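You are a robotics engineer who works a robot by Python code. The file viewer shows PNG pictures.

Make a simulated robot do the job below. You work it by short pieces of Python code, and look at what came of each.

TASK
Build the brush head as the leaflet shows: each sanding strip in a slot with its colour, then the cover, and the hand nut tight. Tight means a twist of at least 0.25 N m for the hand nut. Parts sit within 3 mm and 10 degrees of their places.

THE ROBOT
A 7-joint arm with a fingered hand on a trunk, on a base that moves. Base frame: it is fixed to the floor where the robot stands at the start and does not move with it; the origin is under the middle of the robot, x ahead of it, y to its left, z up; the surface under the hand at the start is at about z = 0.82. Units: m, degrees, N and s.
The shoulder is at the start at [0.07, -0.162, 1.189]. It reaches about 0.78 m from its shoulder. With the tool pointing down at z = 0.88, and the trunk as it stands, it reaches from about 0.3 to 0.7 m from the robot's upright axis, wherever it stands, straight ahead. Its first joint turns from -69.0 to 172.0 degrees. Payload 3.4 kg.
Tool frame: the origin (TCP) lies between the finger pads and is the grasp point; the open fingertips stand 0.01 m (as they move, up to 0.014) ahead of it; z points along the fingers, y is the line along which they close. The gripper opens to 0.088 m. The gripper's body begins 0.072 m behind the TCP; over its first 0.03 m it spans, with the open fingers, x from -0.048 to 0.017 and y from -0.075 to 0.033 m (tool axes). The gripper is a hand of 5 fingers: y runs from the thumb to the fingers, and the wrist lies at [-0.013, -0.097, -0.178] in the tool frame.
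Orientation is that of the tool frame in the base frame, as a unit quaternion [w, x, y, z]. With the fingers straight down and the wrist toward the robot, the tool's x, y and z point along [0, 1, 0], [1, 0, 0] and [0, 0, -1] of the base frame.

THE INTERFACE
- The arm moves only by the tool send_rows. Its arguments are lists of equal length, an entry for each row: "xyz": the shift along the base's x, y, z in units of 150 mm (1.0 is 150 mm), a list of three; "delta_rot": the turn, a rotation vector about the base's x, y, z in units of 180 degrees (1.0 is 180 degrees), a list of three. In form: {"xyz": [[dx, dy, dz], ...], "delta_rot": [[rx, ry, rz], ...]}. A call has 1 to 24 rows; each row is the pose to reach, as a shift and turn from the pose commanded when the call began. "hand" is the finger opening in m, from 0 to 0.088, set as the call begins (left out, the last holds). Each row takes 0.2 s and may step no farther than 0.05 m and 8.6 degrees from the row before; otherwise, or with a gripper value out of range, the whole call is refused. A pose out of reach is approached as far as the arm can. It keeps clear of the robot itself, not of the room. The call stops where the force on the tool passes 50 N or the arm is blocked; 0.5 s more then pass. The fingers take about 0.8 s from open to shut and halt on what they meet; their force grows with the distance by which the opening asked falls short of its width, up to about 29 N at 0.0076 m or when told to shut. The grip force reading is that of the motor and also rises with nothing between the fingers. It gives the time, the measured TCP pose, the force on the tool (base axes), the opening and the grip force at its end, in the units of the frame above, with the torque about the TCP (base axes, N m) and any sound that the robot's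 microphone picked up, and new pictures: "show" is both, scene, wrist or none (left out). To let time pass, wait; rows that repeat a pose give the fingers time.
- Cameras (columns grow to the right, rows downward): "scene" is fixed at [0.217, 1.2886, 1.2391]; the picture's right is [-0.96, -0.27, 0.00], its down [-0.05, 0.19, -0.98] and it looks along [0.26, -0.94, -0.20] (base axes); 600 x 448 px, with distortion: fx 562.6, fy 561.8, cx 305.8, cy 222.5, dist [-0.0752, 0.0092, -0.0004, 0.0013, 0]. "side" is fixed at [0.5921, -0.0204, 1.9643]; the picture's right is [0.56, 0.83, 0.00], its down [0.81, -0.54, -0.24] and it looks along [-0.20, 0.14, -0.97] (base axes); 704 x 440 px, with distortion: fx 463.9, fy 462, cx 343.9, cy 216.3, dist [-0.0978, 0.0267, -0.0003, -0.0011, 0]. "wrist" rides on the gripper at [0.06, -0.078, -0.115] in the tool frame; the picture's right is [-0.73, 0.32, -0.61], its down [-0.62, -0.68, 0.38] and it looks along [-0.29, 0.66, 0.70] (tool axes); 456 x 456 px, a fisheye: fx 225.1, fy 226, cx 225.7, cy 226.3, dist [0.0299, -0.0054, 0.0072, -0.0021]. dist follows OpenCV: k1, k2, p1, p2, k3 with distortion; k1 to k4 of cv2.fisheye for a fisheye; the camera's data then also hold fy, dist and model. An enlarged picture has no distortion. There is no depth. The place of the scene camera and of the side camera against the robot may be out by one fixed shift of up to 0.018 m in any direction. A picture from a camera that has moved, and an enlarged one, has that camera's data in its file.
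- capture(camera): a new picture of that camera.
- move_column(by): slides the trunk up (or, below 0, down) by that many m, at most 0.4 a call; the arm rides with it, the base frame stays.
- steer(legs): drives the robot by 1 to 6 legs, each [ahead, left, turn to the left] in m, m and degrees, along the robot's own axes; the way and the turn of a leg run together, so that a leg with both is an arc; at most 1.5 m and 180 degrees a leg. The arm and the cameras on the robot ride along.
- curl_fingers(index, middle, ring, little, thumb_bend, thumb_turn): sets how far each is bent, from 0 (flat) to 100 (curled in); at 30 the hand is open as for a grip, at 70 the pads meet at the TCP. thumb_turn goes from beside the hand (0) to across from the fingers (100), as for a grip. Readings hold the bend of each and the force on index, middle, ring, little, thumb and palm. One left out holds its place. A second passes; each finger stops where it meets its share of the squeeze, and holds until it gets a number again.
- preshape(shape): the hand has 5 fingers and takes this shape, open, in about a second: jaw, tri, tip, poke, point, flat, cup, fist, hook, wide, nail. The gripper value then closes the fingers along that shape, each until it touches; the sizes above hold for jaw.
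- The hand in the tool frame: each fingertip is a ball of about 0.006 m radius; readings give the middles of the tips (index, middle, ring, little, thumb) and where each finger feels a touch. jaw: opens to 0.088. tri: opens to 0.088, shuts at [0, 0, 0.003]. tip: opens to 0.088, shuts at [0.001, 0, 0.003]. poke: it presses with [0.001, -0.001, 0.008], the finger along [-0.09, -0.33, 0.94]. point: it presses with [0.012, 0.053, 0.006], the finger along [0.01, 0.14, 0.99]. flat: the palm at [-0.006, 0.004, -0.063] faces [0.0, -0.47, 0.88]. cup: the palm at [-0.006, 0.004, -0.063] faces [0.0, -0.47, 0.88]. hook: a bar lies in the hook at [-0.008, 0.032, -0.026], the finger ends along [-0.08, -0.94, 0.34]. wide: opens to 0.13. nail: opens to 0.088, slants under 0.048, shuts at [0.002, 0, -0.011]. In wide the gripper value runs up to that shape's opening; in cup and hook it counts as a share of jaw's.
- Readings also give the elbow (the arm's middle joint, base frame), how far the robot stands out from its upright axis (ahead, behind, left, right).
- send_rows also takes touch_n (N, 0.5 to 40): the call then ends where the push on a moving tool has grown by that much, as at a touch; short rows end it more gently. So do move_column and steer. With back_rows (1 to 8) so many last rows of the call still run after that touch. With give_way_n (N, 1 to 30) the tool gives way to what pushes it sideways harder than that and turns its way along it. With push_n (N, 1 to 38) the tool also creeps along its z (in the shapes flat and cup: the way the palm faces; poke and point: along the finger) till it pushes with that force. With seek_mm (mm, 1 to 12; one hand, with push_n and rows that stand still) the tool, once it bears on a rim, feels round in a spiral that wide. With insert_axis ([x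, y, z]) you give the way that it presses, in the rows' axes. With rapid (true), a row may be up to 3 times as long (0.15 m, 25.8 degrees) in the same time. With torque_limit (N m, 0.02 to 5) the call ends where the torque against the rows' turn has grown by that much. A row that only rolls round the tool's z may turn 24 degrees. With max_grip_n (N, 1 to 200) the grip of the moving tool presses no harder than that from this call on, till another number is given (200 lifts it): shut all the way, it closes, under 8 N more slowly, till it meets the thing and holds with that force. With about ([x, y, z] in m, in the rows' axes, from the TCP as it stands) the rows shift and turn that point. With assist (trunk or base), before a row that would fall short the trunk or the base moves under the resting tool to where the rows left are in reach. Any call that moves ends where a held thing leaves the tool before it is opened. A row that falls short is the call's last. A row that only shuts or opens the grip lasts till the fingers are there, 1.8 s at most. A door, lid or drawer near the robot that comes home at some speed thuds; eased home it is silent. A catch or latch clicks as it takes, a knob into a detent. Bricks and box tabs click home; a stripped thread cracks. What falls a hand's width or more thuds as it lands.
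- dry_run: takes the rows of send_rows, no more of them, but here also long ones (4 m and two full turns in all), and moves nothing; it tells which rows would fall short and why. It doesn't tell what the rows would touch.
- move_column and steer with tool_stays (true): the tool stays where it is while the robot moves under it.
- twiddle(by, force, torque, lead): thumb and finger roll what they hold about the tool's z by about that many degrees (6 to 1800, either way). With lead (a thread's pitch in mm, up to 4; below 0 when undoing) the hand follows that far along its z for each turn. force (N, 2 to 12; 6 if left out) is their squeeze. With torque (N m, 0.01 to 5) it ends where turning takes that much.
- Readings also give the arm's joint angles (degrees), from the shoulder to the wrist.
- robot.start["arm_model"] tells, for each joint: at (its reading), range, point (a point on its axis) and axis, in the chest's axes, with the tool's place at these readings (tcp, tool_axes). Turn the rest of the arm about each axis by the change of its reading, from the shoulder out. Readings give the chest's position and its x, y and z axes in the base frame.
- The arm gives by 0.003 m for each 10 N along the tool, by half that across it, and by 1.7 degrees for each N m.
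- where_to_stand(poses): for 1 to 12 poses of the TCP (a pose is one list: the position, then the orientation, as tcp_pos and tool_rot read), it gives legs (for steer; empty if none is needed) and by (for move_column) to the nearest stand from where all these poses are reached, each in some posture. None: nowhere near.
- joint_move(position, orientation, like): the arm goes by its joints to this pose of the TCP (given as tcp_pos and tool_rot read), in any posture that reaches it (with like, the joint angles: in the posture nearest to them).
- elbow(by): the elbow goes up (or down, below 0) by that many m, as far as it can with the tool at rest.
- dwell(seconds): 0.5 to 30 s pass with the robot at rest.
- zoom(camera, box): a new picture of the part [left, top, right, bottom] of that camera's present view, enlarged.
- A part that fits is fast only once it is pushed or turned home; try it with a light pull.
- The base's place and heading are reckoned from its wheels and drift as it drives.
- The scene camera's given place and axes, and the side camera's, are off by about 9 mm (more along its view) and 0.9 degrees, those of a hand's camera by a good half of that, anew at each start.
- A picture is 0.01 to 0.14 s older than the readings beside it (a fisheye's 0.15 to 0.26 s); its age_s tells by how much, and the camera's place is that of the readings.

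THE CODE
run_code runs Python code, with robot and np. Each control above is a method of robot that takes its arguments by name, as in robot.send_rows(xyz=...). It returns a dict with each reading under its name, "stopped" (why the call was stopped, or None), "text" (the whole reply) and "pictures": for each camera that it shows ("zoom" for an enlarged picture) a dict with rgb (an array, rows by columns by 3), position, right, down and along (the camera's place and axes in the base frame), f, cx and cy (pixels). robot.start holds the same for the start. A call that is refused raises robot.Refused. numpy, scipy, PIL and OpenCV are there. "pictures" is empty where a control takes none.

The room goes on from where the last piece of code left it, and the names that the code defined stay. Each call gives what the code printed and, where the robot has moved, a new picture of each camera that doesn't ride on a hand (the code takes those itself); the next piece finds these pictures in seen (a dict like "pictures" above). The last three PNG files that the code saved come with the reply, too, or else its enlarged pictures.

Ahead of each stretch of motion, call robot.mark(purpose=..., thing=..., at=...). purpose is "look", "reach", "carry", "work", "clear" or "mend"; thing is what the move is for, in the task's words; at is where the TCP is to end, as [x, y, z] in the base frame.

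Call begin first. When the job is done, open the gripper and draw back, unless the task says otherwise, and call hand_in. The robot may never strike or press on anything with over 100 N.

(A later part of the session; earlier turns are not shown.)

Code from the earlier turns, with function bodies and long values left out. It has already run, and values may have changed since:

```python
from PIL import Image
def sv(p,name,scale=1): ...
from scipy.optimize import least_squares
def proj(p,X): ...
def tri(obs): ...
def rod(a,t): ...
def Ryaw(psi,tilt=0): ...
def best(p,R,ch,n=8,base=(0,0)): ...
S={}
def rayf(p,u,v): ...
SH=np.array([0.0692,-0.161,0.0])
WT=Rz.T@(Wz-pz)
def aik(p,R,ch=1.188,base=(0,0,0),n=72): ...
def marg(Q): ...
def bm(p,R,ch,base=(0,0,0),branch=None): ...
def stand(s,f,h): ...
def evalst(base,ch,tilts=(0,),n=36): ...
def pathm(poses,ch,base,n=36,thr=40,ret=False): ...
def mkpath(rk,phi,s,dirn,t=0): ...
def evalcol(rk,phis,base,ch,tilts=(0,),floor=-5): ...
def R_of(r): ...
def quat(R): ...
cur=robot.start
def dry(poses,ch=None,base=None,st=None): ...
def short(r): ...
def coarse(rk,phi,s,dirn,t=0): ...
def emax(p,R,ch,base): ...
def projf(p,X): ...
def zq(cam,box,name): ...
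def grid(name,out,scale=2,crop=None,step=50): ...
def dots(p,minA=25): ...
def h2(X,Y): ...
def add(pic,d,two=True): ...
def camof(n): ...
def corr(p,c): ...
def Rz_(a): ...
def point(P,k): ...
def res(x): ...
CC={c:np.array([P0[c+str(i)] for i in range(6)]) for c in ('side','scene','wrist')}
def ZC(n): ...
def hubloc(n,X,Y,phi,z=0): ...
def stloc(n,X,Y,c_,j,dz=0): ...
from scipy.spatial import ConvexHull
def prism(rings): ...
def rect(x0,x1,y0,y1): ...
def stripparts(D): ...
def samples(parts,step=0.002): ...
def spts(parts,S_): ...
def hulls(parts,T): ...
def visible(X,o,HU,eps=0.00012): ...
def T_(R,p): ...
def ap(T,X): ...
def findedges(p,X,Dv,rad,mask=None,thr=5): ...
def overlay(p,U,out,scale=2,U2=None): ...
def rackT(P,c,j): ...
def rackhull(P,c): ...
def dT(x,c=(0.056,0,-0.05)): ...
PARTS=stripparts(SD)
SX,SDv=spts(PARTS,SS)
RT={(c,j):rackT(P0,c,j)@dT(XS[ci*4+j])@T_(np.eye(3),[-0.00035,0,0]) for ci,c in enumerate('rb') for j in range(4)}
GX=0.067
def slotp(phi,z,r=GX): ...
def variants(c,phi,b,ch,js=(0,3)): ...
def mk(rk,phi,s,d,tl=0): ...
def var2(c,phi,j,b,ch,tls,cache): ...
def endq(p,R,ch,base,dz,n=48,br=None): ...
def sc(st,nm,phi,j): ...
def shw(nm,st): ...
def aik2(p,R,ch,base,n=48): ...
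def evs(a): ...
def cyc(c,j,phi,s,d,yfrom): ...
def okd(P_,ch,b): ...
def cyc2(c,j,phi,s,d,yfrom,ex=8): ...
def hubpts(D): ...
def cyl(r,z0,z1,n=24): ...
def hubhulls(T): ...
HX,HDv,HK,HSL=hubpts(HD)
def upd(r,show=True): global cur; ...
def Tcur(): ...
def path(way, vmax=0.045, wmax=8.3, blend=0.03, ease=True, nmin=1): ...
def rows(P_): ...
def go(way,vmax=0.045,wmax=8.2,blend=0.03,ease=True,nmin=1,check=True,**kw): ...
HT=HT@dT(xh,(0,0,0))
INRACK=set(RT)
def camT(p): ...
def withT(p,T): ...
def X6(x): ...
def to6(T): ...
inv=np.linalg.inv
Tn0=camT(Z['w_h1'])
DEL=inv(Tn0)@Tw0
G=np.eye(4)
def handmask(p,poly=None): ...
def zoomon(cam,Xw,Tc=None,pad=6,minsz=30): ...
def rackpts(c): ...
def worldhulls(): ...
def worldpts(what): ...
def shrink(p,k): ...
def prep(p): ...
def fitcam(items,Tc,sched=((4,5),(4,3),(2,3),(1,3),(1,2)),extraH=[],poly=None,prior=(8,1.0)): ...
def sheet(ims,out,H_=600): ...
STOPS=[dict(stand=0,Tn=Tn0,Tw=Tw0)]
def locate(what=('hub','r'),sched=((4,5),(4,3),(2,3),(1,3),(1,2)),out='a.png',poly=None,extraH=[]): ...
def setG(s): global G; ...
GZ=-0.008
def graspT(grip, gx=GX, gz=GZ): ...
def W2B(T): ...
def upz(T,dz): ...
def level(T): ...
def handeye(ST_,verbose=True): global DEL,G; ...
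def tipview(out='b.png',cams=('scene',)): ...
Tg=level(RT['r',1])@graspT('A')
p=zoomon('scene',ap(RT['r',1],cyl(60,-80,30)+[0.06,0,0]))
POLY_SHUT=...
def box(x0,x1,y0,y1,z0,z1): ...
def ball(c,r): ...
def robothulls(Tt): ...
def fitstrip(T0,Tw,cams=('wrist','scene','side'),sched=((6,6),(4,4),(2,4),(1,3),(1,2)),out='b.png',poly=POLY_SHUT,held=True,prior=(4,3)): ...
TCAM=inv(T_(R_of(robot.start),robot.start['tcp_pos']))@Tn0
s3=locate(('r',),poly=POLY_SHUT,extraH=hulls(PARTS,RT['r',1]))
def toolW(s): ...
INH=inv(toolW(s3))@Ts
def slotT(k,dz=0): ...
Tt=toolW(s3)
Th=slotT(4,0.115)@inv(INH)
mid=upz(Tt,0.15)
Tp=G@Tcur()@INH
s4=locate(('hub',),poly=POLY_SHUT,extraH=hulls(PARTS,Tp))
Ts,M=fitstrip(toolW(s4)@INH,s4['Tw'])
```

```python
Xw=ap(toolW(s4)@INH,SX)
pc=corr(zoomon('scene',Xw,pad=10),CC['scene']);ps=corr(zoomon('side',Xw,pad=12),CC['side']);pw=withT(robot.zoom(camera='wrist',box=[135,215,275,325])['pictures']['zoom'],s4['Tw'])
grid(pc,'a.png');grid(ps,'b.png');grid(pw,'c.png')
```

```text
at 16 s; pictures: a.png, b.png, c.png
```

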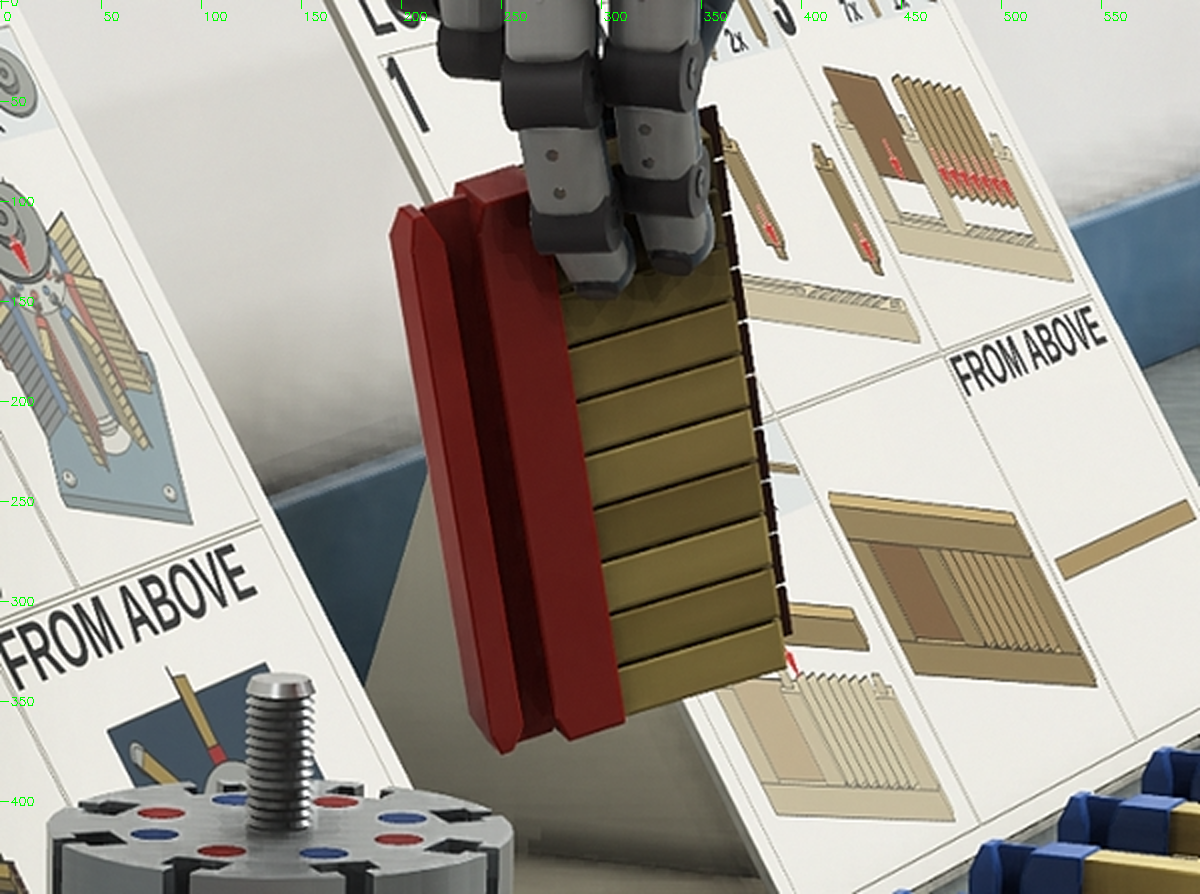

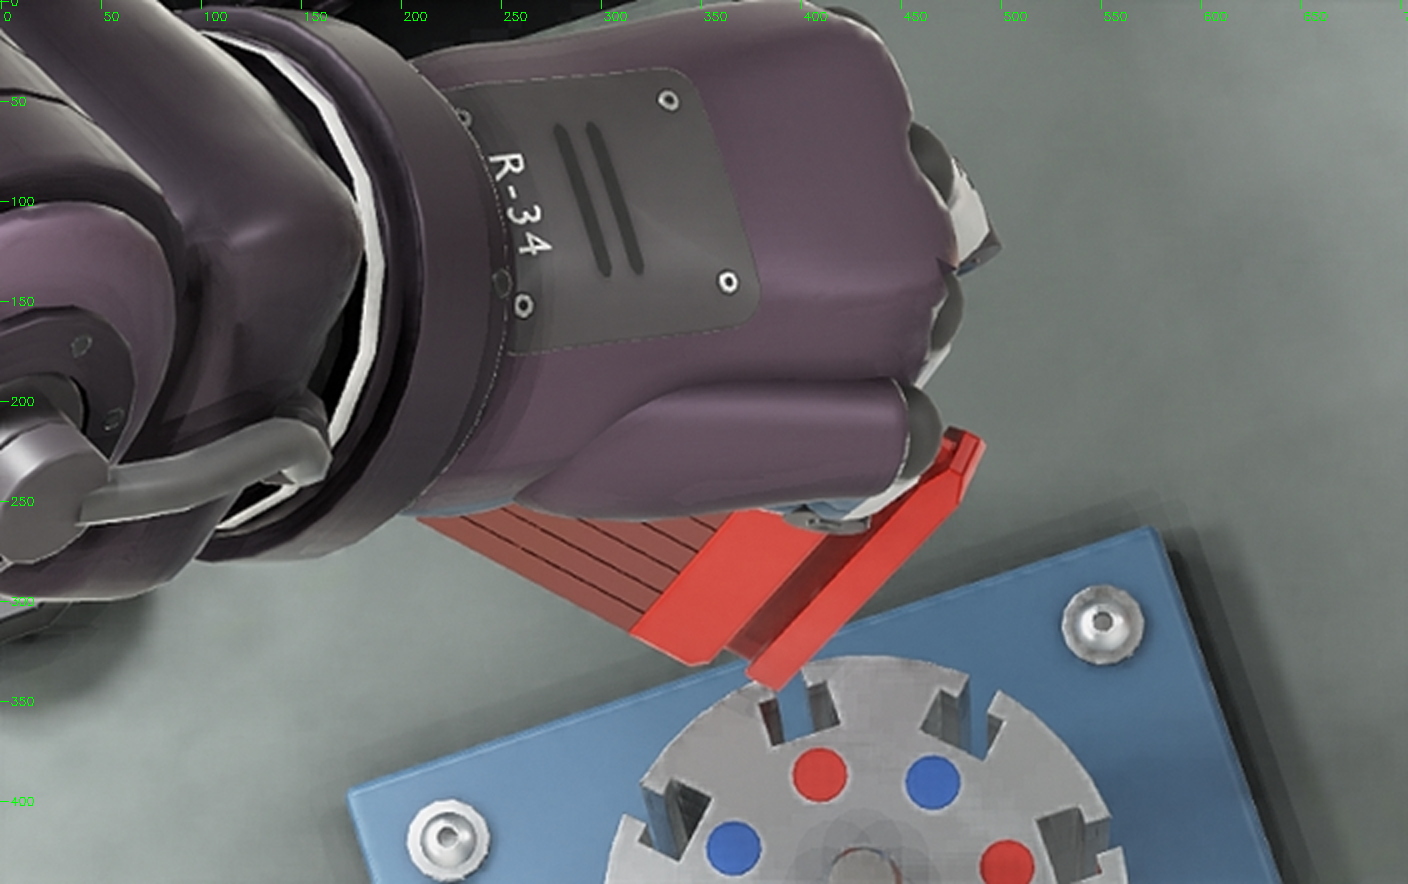

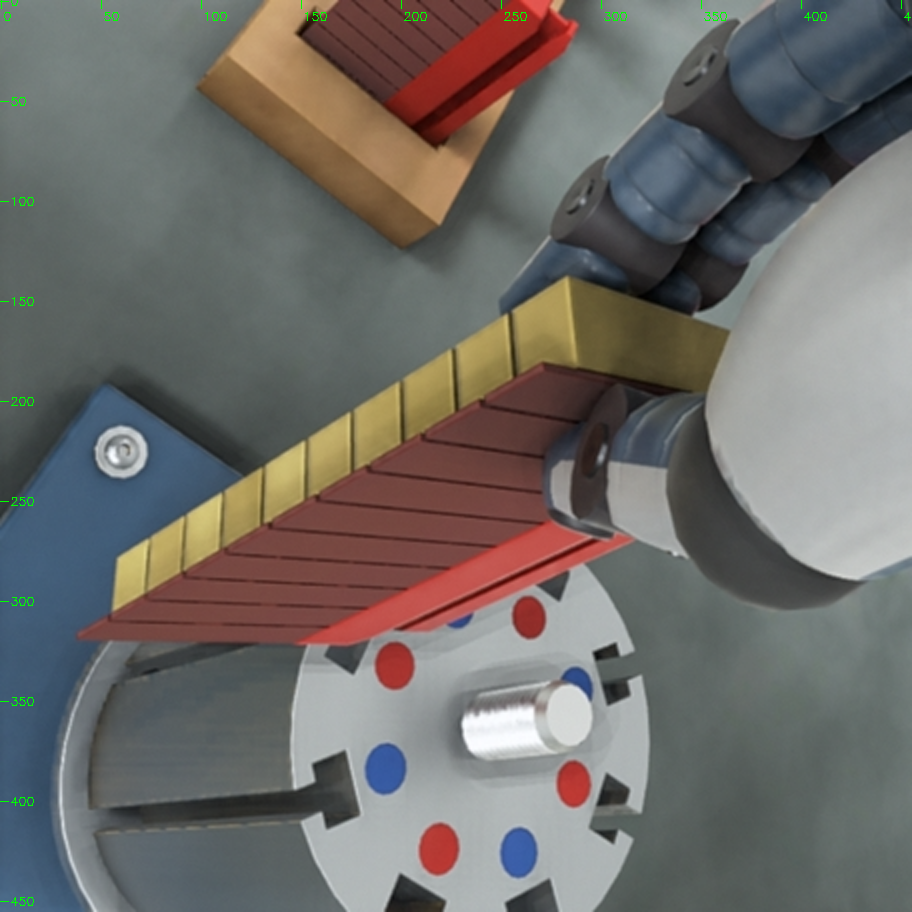

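```python
def pnp(obs,T0):
    f=lambda x:np.concatenate([proj(p,ap(T0@dT(x),np.array(X)/1000))-h2(*u) for p,X,u in obs])
    so=least_squares(f,np.zeros(6));print('pnp res',so.fun.round(1));return T0@dT(so.x)
obs=[(pw,(88.65,6,-.6),(544,363)),(pw,(88.65,6,-99),(79,636)),(pw,(82.75,-6,-.6),(568,277)),(pw,(82.75,-6,-99),(118,557)),(pw,(52.8,6,-99.6),(298,643)),
(pc,(52.8,-6,-99.6),(625,721)),(pc,(82.75,-6,-99),(786,667)),(pc,(32.4,0,0),(407,207)),(pc,(32.4,0,-99.6),(508,751)),(ps,(52.8,6,-99.6),(632,633))]
T1=pnp(obs,toolW(s4)@INH)
POLY_X=np.array([(432,560),(440,535),(478,528),(490,505),(440,490),(418,490),(440,450),(500,378),(580,335),(700,365),(820,410),(912,360),(912,912),(800,860),(710,745),(685,645),(620,578),(570,578),(512,604),(460,585)])/2
Ts,M=fitstrip(T1,s4['Tw'],sched=((2,4),(1,3),(1,2)),poly=POLY_X,out='d.png')
INH=inv(toolW(s4))@Ts;print(to6(graspT('A')@INH),ap(inv(INH),np.array(cur['fingertips'])[[0,1,4]])*1000)
print(to6(inv(slotT(4))@Ts),ap(inv(slotT(4))@Ts,[0.0324,0,-0.0996])*1000)
```

```text
pnp res [  7.2  -0.1  -8.5   8.2   4.5  -4.5  -8.    5.3  -8.7   5.9  -8.5   6.1  -0.4  17.4   1.1 -13.8 -12.5  -5.7   8.3 -17.2]
strip [('wrist', 251, 0.28), ('scene', 105, 0.95), ('side', 26, 0.98)] change [ 0.54  0.44  1.48 -0.94  0.99 -0.28]
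[  4.5306 -35.8088  -6.8752  10.1099  -5.8962  30.1852] [[ 75.8563  -5.1414 -12.2806]
 [ 61.1104  -8.7006 -13.6009]
 [ 61.7904   9.5035 -11.0088]]
[  3.9384 -35.3856 113.4301  10.4206  -5.5163  29.8942] [36.3878 -0.0131 20.34  ]
at 16 s; pictures: none, as the robot has not moved
```

```python
def f(x):
    return np.concatenate([proj(p,ap(T1@dT(x[:6]),np.array([X[0],X[1],X[2]+(x[6] if X[2]<-50 else 0)])/1000))-h2(*u) for p,X,u in obs])
so=least_squares(f,np.zeros(7));print(so.x.round(2),so.fun.round(1))
print(tri([(pw,*h2(298,643)),(ps,*h2(632,633))]),tri([(pw,*h2(118,557)),(pc,*h2(786,667))]),tri([(ps,*h2(762,683)),(pc,*h2(508,751))]),tri([(ps,*h2(962,436)),(pc,*h2(407,207))]))
print(to6(inv(G@s4['Tn']@DEL)@s4['Tw']))
```

```text
[-0.71 -0.05 -4.41  1.07 -1.91 -1.1   6.9 ] [  2.6   0.9  -4.4   4.5  -0.6  -0.7  -4.    2.2  -6.    6.1  -7.8  -1.3   0.1   7.8  -3.9   2.9 -11.4 -12.1   5.9 -19.2]
(array([0.3928, 0.0537, 0.9961]), [3.6, 3.6]) (array([0.3585, 0.0596, 1.0041]), [0.0, 0.0]) (array([0.4068, 0.0625, 0.9877]), [2.3, 2.3]) (array([0.4159, 0.0963, 1.0848]), [1.5, 1.5])
[-0.1064  1.6452  0.6797  0.0616  0.0232 -0.1302]
at 16 s; pictures: none, as the robot has not moved
```

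```python
r=robot.capture(camera='wrist');print(r['text'][:900])
ims=[]
for p in(pw,pc,ps):
    Xh=ap(HT,HX[HK!=2]);Xs=ap(T1,SX);v=visible(Xs,p['position'],hulls(PARTS,T1));ims.append(overlay(p,proj(p,Xh),None,U2=proj(p,Xs[v])))
for im,n in zip(ims,'abc'):Image.fromarray(im).save(n+'.png')
```

```text
taken
at 16 s; pictures: a.png, b.png, c.png
```

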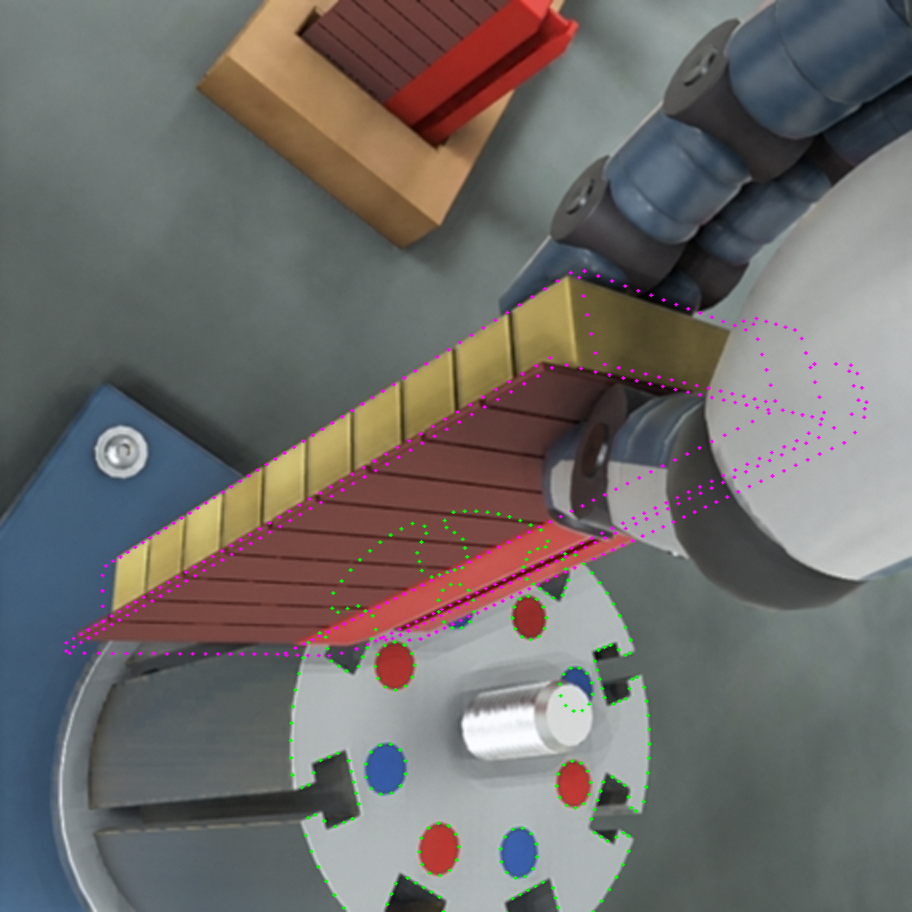

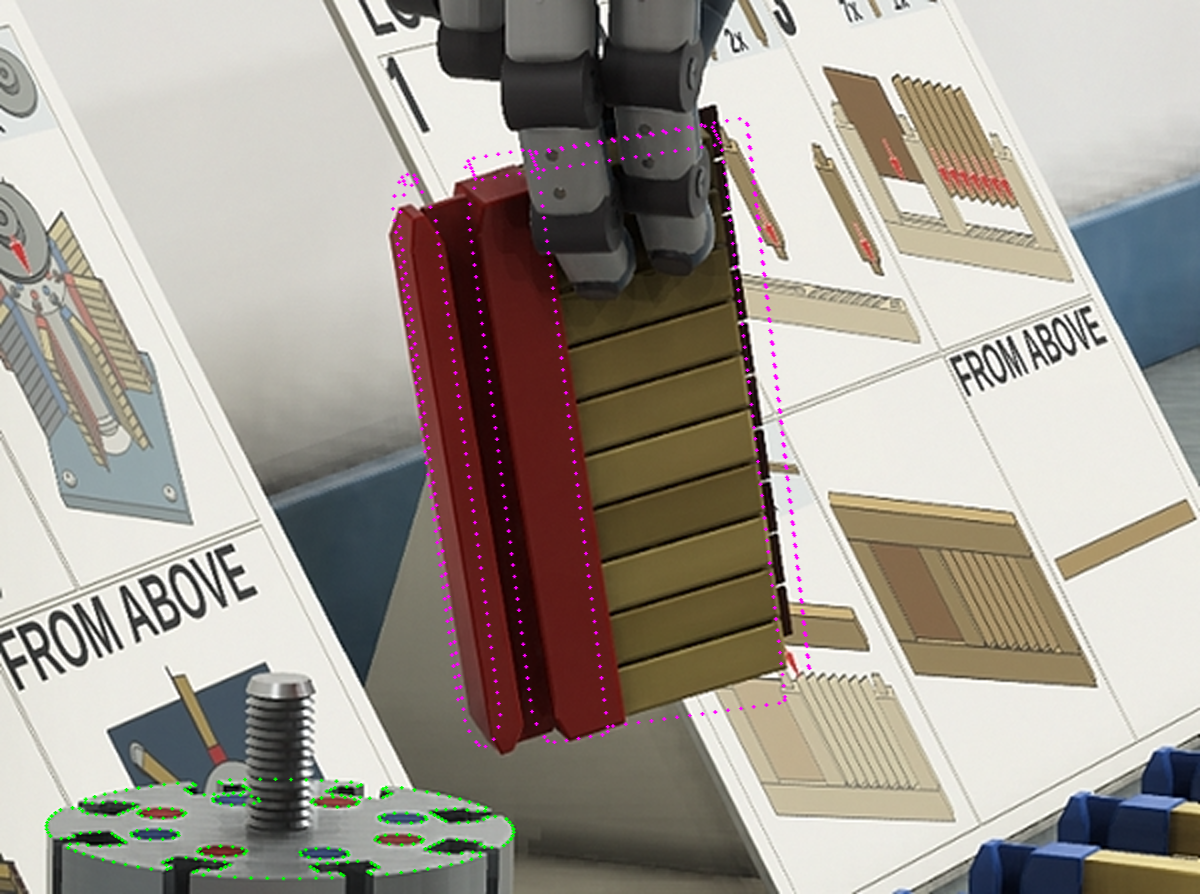

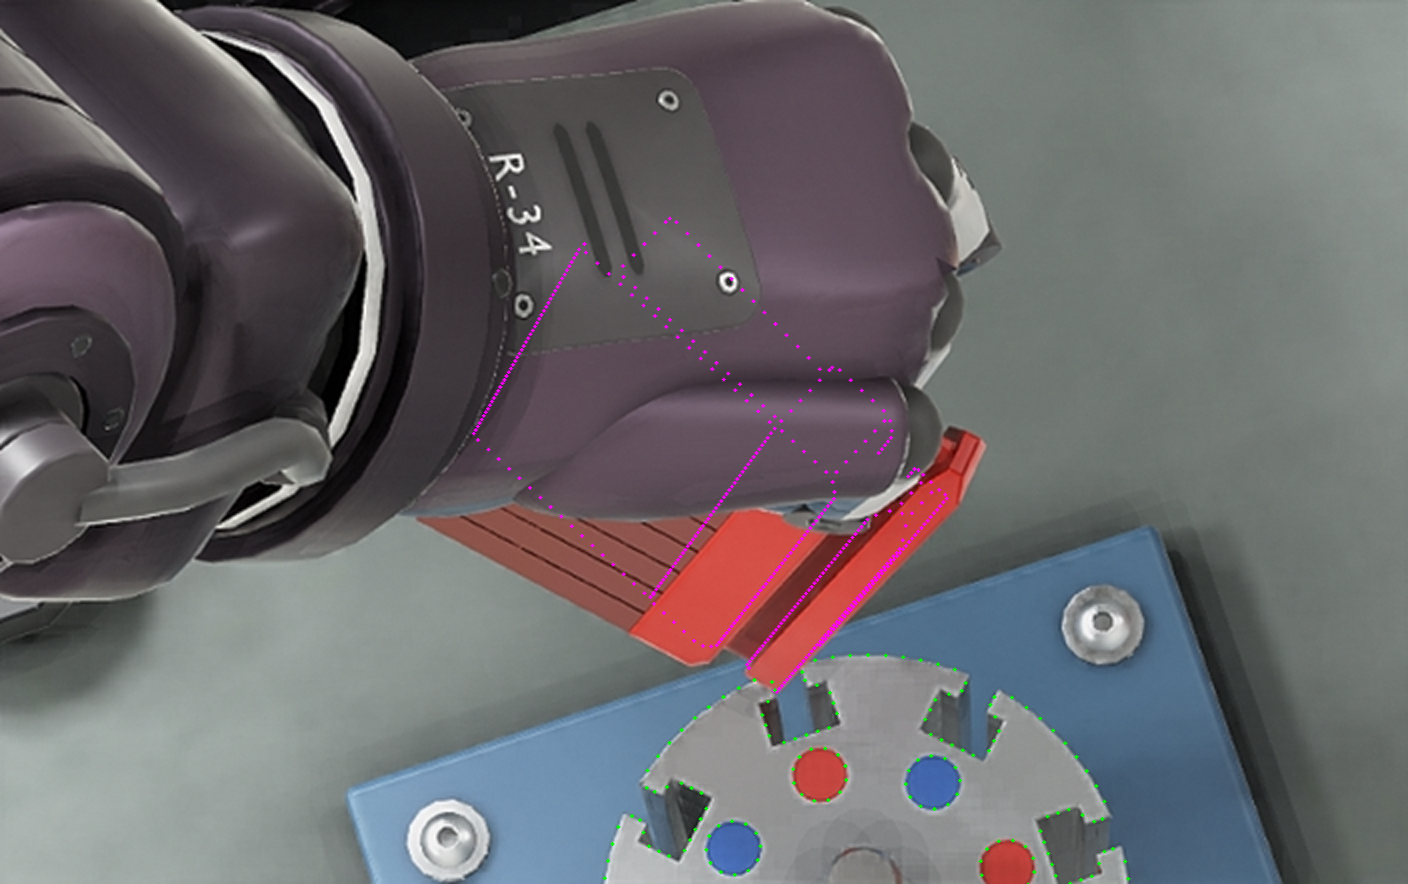

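```python
robot.mark(purpose="mend",thing="red sanding strip",at=list(cur['tcp_pos']))
upd(robot.send_rows(xyz=[[0,0,0]]*4,delta_rot=[[0,0,0]]*4,max_grip_n=12));print(cur['finger forces'],cur['fingertips'],cur['bend'])
pc=corr(zoomon('scene',Xw,pad=14),CC['scene']);ps=corr(zoomon('side',Xw,pad=12),CC['side']);pw=robot.zoom(camera='wrist',box=[135,215,275,325])['pictures']['zoom']
grid(pc,'a.png');grid(pw,'c.png')
```

```text
t 17.8 stop None tcp [0.3765, 0.0727, 1.0827] yaw 75.2 F [0.5, 0.1, -0.5] w 0.0044 gf 11.8 q [87.0, 55.6, -127.8, 139.9, 36.9, -32.9, 29.6] ch 1.4075
{'mean force': [-0.05, 0.06, -0.47], 'touch': [[0.0081, 0.0063, 0.0022], [-0.0049, 0.002, 0.0026], None, None, [0.003, -0.0079, 0.0027]], "joints allow a turn about the tool's z of": [10.0, -20.0]}
[4.9, 8.5, 0.1, 0.1, 13.4, 0.0] [[0.0069, 0.0089, 0.003], [-0.0054, 0.0053, 0.001], [-0.0215, -0.0026, -0.0554], [-0.0314, -0.0058, -0.06], [0.004, -0.0127, 0.0042]] [67.0, 71.0, 100.0, 100.0, 67.0, 99.0]
at 18 s; pictures: scene, side, a.png, c.png
```

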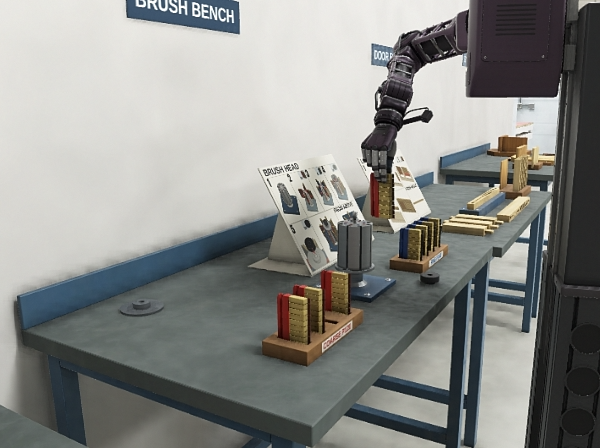

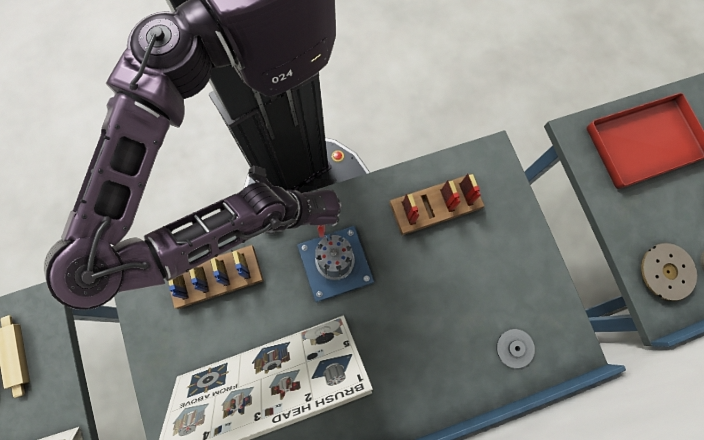

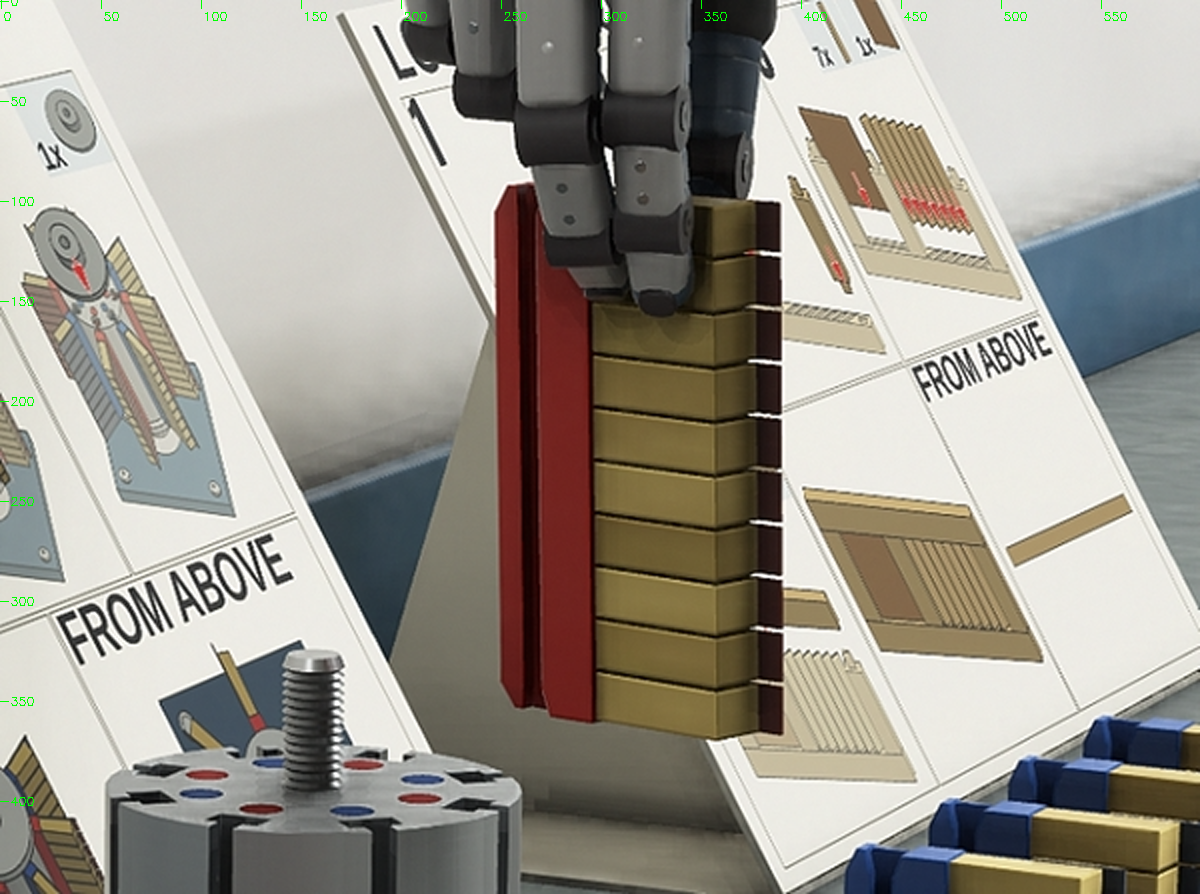

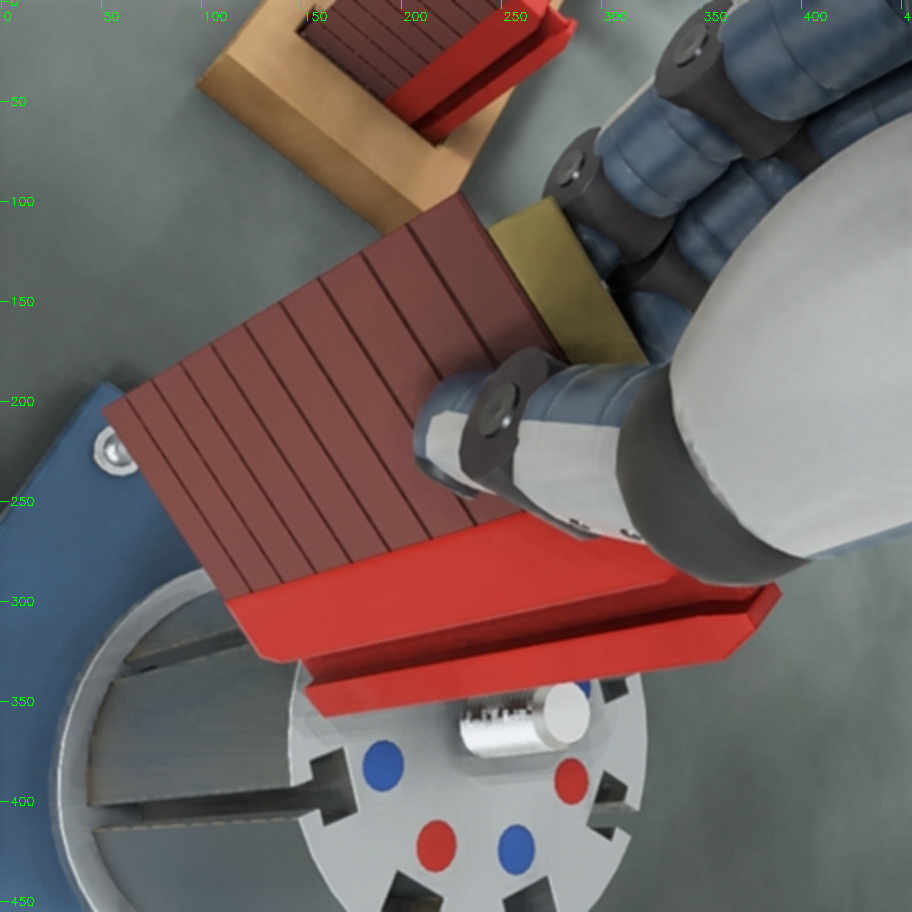

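```python
POLY_SHUT=np.array([(385,555),(395,520),(455,520),(470,500),(430,470),(425,440),(500,372),(580,335),(700,365),(820,410),(912,360),(912,912),(800,860),(710,745),(685,645),(620,578),(570,578),(505,598),(425,585)])/2
Tw_=s4['Tw']@inv(s4['Tn'])@camT(pw);pw=withT(pw,Tw_)
obs=[(pw,(88.65,6,-.6),(460,191)),(pw,(88.65,6,-99),(102,411)),(pw,(82.75,-6,-.6),(551,197)),(pw,(52.8,6,-99.6),(226,602)),(pw,(42.6,6,-99.6),(261,657)),(pw,(29.4,4.95,-5),(727,659)),
(pc,(52.8,-6,-99.6),(594,721)),(pc,(82.75,-6,-99),(719,739)),(pc,(88.65,5,-99),(783,733)),(pc,(88.65,5,-.6),(780,202))]
T1=pnp(obs,slotT(4,0.115))
s4=locate(('hub',),poly=POLY_SHUT,extraH=hulls(PARTS,T1))
for cams in(('wrist',),('scene','side'),('wrist','scene','side')):
    Ts,M=fitstrip(T1,s4['Tw'],cams=cams,sched=((2,4),(1,3),(1,2)),out='d.png',poly=POLY_SHUT)
    print(to6(inv(slotT(4))@Ts)[3:],ap(inv(slotT(4))@Ts,[0.0324,0,-0.0996])*1000)
Image.open('d.png').save('e.png')
```

```text
pnp res [-2.1  1.4 -1.3 -0.2  1.  -1.5 -1.  -0.  -0.8 -0.7  1.3  0.1  1.9 -0.5 -2.6 -0.3 -1.9  0.5 -1.1 -0.6]
n [248] med 0.14 cam change [ 0.44  1.3   0.39  0.04  0.01 -0.15]
strip [('wrist', 323, 0.26)] change [ 0.13  0.01  0.61 -0.13  0.08 -0.5 ]
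[  0.47    -1.4173 -22.5728] [40.8288 15.8526 18.4673]
strip [('scene', 282, 0.33)] change [ 0.67  0.04 -0.52 -0.56 -0.82 -0.74]
[ -0.1261  -2.2252 -22.8289] [42.476  14.6838 16.8379]
strip [('wrist', 313, 0.34), ('scene', 283, 0.95)] change [ 0.21  0.41  0.16 -0.42  0.11  0.08]
[  0.1739  -1.334  -22.0053] [40.7235 15.4718 18.0278]
at 18 s; pictures: a.png, d.png, e.png
```

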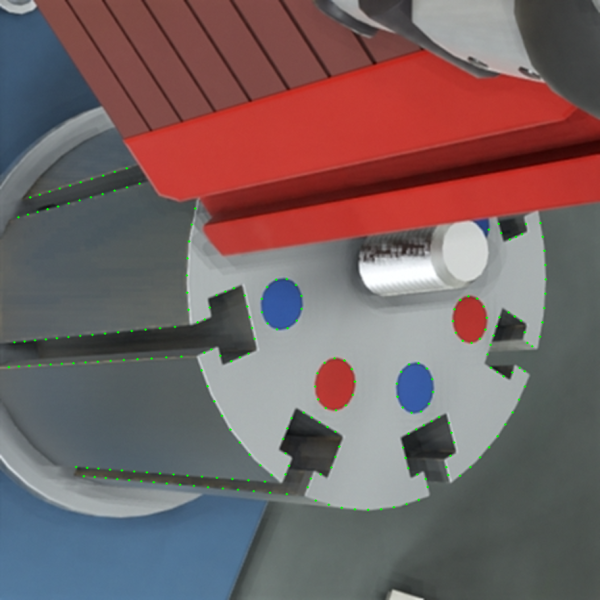

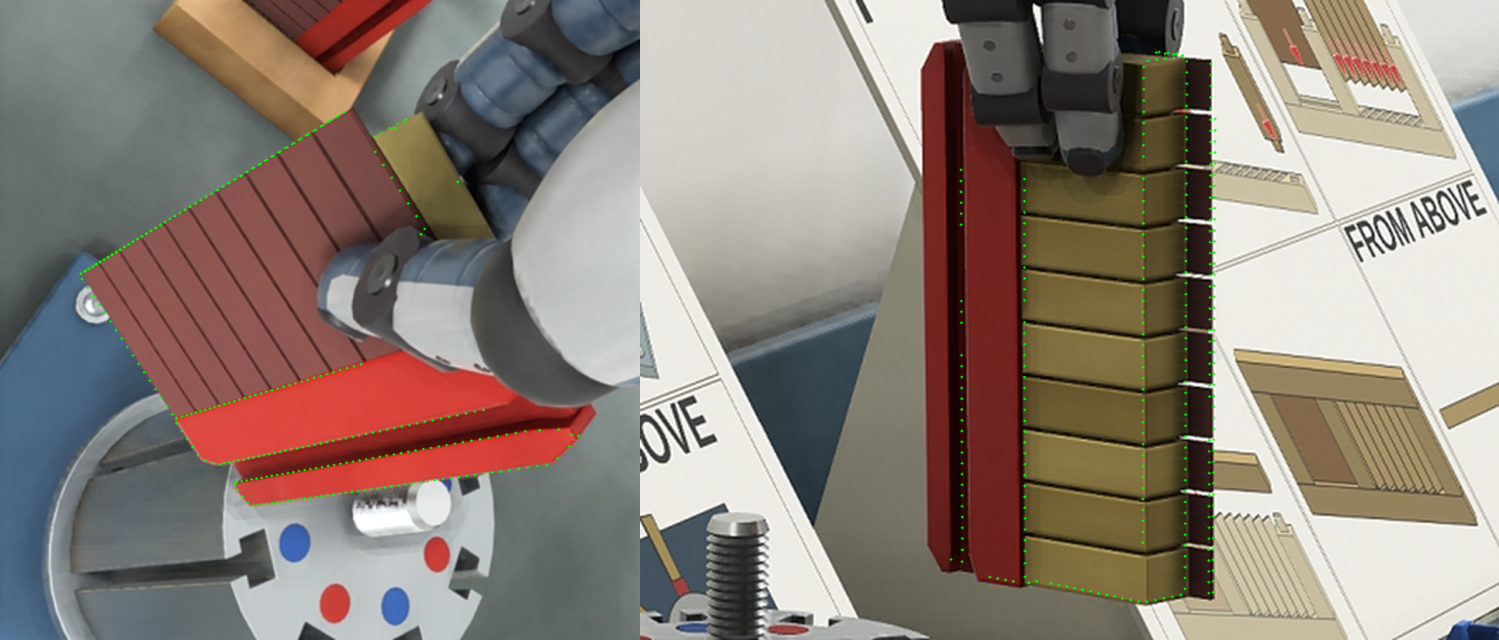

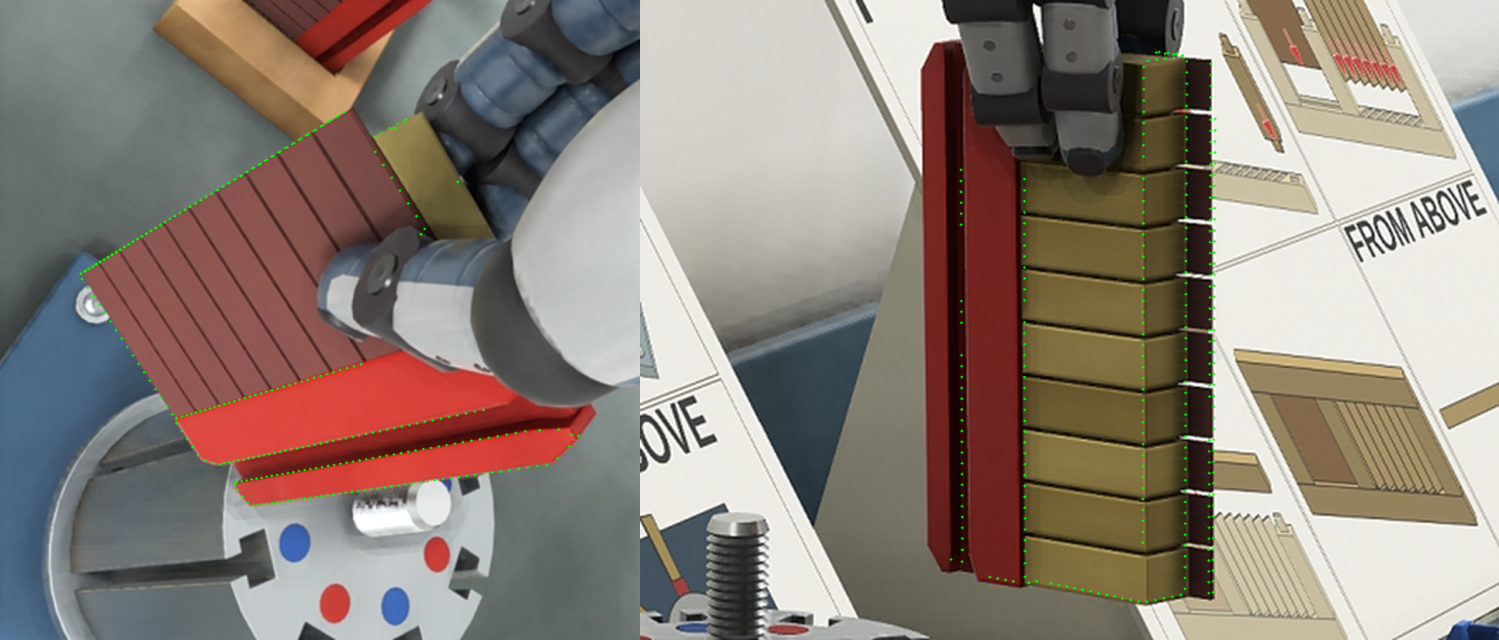

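```python
FT=np.array([0.0324,0,-0.0996])
def rep(Ts,k):
    E=inv(slotT(k))@Ts;print('  rot',to6(E)[3:].round(2),'foot tip err',((ap(E,FT)-[0.0324,0,0])*1000).round(2),'top err',((ap(E,[0.0324,0,0])-[0.0324,0,0])*1000).round(2))
def moveto(s,Ts,Tgoal):
    # tool pose (base frame) that takes the strip from Ts to Tgoal, relative to the present reading
    Gs=s['Tw']@inv(s['Tn']@DEL);T=inv(Gs)@Tgoal@inv(Ts)@Gs@Tcur();return T[:3,3],T[:3,:3]
def look(k,INH,poly=None,cams=('wrist','scene','side'),sched=((6,6),(4,4),(2,4),(1,3),(1,2)),split=False):
    poly=POLY_SHUT if poly is None else poly
    Tp=G@Tcur()@INH
    s=locate(('hub',),poly=poly,extraH=hulls(PARTS,Tp),out='a.png');setG(s)
    Ts,M=fitstrip(toolW(s)@INH,s['Tw'],cams=cams,sched=sched,poly=poly,out='s.png');rep(Ts,k)
    if split:
        for cs in(('wrist',),('scene','side')):
            try:rep(fitstrip(Ts,s['Tw'],cams=cs,sched=((1,3),(1,2)),out=None,poly=poly)[0],k)
            except Exception as e:print(e)
    I=inv(toolW(s))@Ts;print('  in hand moved',to6(inv(INH@T_(np.eye(3),FT))@I@T_(np.eye(3),FT)).round(2));return s,Ts,I
setG(s4);INH=inv(toolW(s4))@Ts
robot.mark(purpose="carry",thing="red sanding strip",at=moveto(s4,Ts,slotT(4))[0].tolist())
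go([moveto(s4,Ts,slotT(4,0.107))],vmax=0.01,wmax=7);print(cur['finger forces'],cur['fingertips'])
s5,Ts,INH=look(4,INH,split=True)
```

```text
t 19.4 stop None tcp [0.3807, 0.0776, 1.0721] yaw 97.4 F [0.0, -0.6, 0.5] w 0.0045 gf 11.8 q [89.8, 50.1, -130.3, 130.8, 70.7, -24.4, -17.2] ch 1.4109
{'touch': [[0.0068, 0.0035, 0.0028], [-0.0055, 0.0029, 0.0017], None, None, [-0.0006, -0.0078, 0.0039]], "joints allow a turn about the tool's z of": [40.0, -220.0]}
[2.9, 9.3, 0.0, 0.0, 12.3, 0.0] [[0.0072, 0.0081, 0.0033], [-0.0061, 0.0074, 0.0013], [-0.0215, -0.0026, -0.0554], [-0.0314, -0.0058, -0.06], [-0.0002, -0.0118, 0.0028]]
n [340] med 0.17 cam change [ 0.51 -1.28  0.07 -0.34  0.13  0.26]
strip [('wrist', 206, 0.31), ('scene', 337, 0.67)] change [-3.15 -1.05 -0.79 -0.07  0.01  6.81]
  rot [-0.11 -0.23  6.7 ] foot tip err [-3.39 -5.92  6.73] top err [ -3.8   -5.76 106.32]
strip [('wrist', 205, 0.28)] change [-0.25 -0.73 -1.06  0.09 -0.03 -0.96]
  rot [-0.02 -0.26  5.74] foot tip err [-3.57 -5.97  5.64] top err [ -4.02  -5.96 105.24]
strip [('scene', 384, 0.37), ('side', 4, 1.32)] change [-0.91  4.22 -0.77  0.7   0.2   7.95]
  rot [ 0.56  0.02 14.65] foot tip err [-4.39 -5.56  6.05] top err [ -4.23  -6.52 105.65]
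  in hand moved [-2.91 -5.25 -0.78 -0.07  0.01  6.81]
at 19 s; pictures: scene, side, a.png, s.png
```

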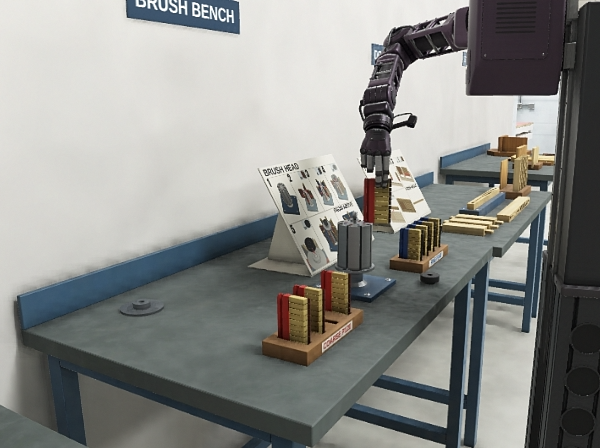

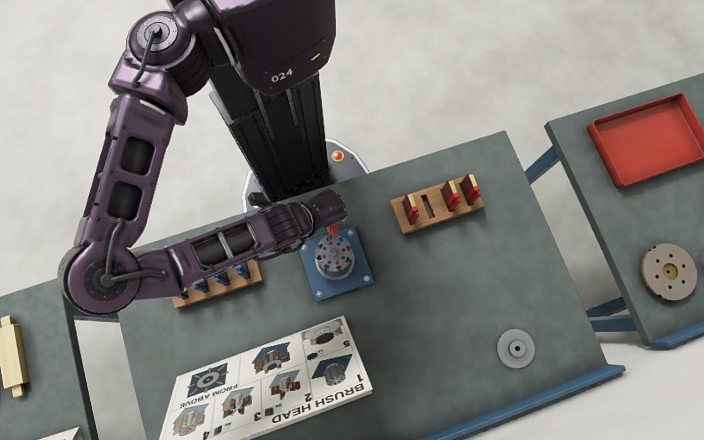

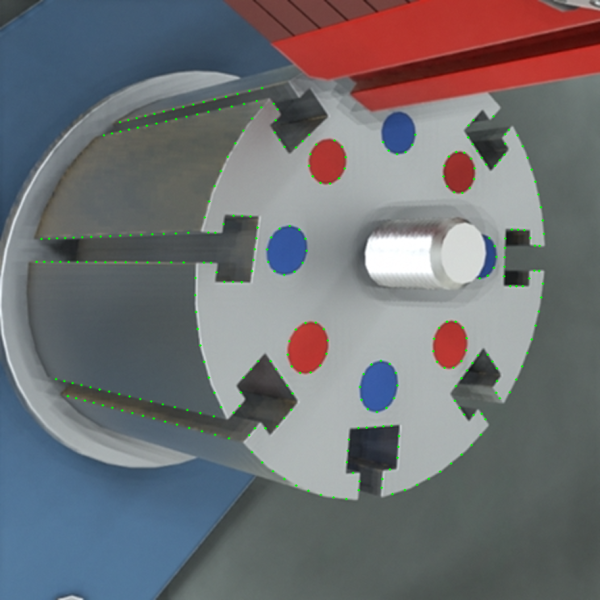

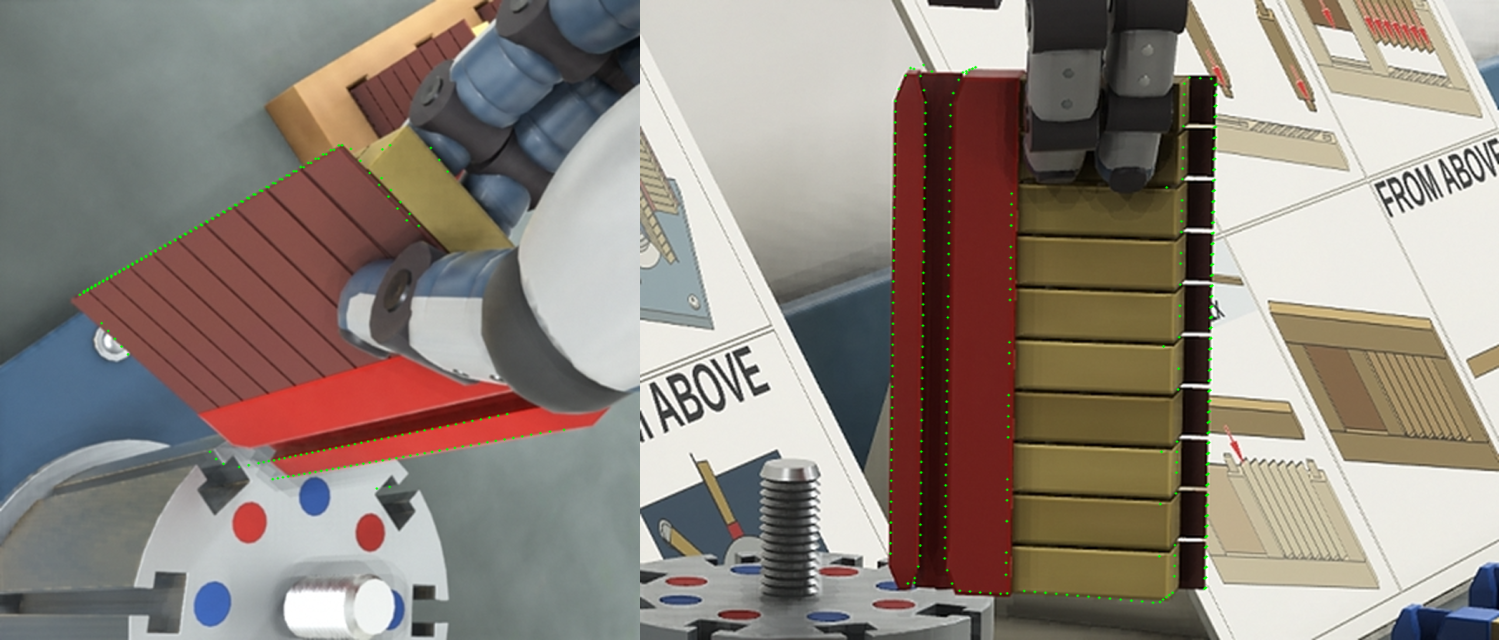

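```python
def strippics(T0,Tw,cams):
    Tt=Tw@inv(DEL)@inv(TCAM);HU=worldhulls();RH=robothulls(Tt);pics=[]
    for cam in cams:
        Xw=ap(T0,SX);o=Tw[:3,3] if cam=='wrist' else corr(S[cam],CC[cam])['position']
        v=visible(Xw,o,HU+hulls(PARTS,T0)+([] if cam=='wrist' else RH))
        if v.sum()<25:continue
        p=zoomon(cam,Xw[v],Tw,pad=12 if cam=='wrist' else 5)
        if p is not None:
            p=withT(p,Tw) if cam=='wrist' else corr(p,CC[cam]);pics.append((cam,{k:prep(shrink(p,k)) for k in(1,2,4,6)}))
    return pics,HU,RH
def fit2(T0,pics,HU,RH,sched,poly,prior=(5,6)):
    x=np.zeros(6);c0=(0.067,0,-0.012)
    for k,rad in sched:
        T=T0@dT(x,c0);Xw=ap(T,SX);M=[];HS=hulls(PARTS,T);tot=0
        for cam,pp in pics:
            q=pp[k]
            if cam=='wrist' and '_m' not in q:q['_m']=handmask(q,poly)
            u,nn,ok=findedges(q,Xw,SDv@T[:3,:3].T,rad,q.get('_m'))
            i=np.nonzero(ok)[0];i=i[visible(Xw[i],q['position'],HS)];i=i[visible(Xw[i],q['position'],HU+([] if cam=='wrist' else RH))]
            if len(i):M.append((cam,q,SX[i],u[i],nn[i]))
        f=lambda x:np.concatenate([((proj(q,ap(T0@dT(x,c0),X))-u)*nn).sum(1)*(1 if cam=='wrist' else 0.7) for cam,q,X,u,nn in M]+[x/np.repeat(prior,3)])
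        so=least_squares(f,x,loss='cauchy',f_scale=0.6 if rad<=3 else 1.5,max_nfev=25);x=so.x
    return T0@dT(x,c0),M,np.exp(-0.5*(so.fun[:-6]/0.7)**2).sum()
def fitstrip(T0,Tw,cams=('wrist','scene','side'),out='s.png',poly=None,multi=True,split=None,sched=None):
    poly=POLY_SHUT if poly is None else poly
    pics,HU,RH=strippics(T0,Tw,cams);L=[]
    starts=[np.zeros(6)]+([[0,0,0,0,0,a] for a in(-6,6)]+[[0,0,0,a,0,0] for a in(-3,3)]+[[0,0,0,0,a,0] for a in(-3,3)] if multi else [])
    for x in starts:L.append(fit2(T0@dT(np.array(x,float),(0.067,0,-0.012)),pics,HU,RH,sched or((6,5),(4,4),(2,4),(1,4),(1,2.5)),poly))
    T,M,s_=max(L,key=lambda a:a[2])
    print('strip',[(cam,len(X),float(np.median(abs(((proj(q,ap(T,X))-u)*nn).sum(1))).round(2))) for cam,q,X,u,nn in M],'scores',[round(l[2]) for l in L])
    if out:sheet([overlay(q,proj(q,ap(T,X)),None) for cam,q,X,u,nn in M],out,640)
    if split is not None:
        for pp in([p for p in pics if p[0]=='wrist'],[p for p in pics if p[0]!='wrist']):
            if pp:print('  only',[p[0] for p in pp],end='');rep(fit2(T,pp,HU,RH,((2,4),(1,4),(1,2.5)),poly)[0],split)
    return T,M
def inhand0(grip,INH=None):
    ft=np.array(cur['fingertips']);d=ft[0]-ft[1];a=np.arctan2(d[1],d[0])-np.radians(1.6)*(1 if grip=='A' else -0.5)
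    I=inv(graspT(grip)) if INH is None else INH
    x=I[:3,0]*(1 if grip=='A' else -1);a0=np.arctan2(x[1],x[0]);c=ap(I,[GX,0,-0.012]);R=rod([0,0,1],a-a0)
    cn=(ft[4]+(ft[0]+ft[1])/2)/2;cn[2]=c[2]
    return T_(R,cn-R@c)@I
Ts,M=fitstrip(toolW(s5)@inhand0('A'),s5['Tw'],split=4);rep(Ts,4)
INH=inv(toolW(s5))@Ts;print(to6(graspT('A')@INH))
```

```text
strip [('wrist', 304, 0.7), ('scene', 428, 0.6), ('side', 6, 1.07)] scores [482, 477, 418, 482, 476, 481, 192]
  only ['wrist']  rot [-0.16 -0.29 14.7 ] foot tip err [ -0.99 -11.11   7.63] top err [ -1.52 -10.9  107.23]
  only ['scene', 'side']  rot [-2.23 -0.67 15.88] foot tip err [ -1.78 -11.86   6.51] top err [ -3.47  -8.21 106.02]
  rot [-0.16 -0.23 13.72] foot tip err [ -1.54 -11.65   6.86] top err [ -1.96 -11.42 106.46]
[ 2.2227  9.9962 -4.7159 -0.3213 -1.8093 -7.9428]
at 19 s; pictures: none, as the robot has not moved
```

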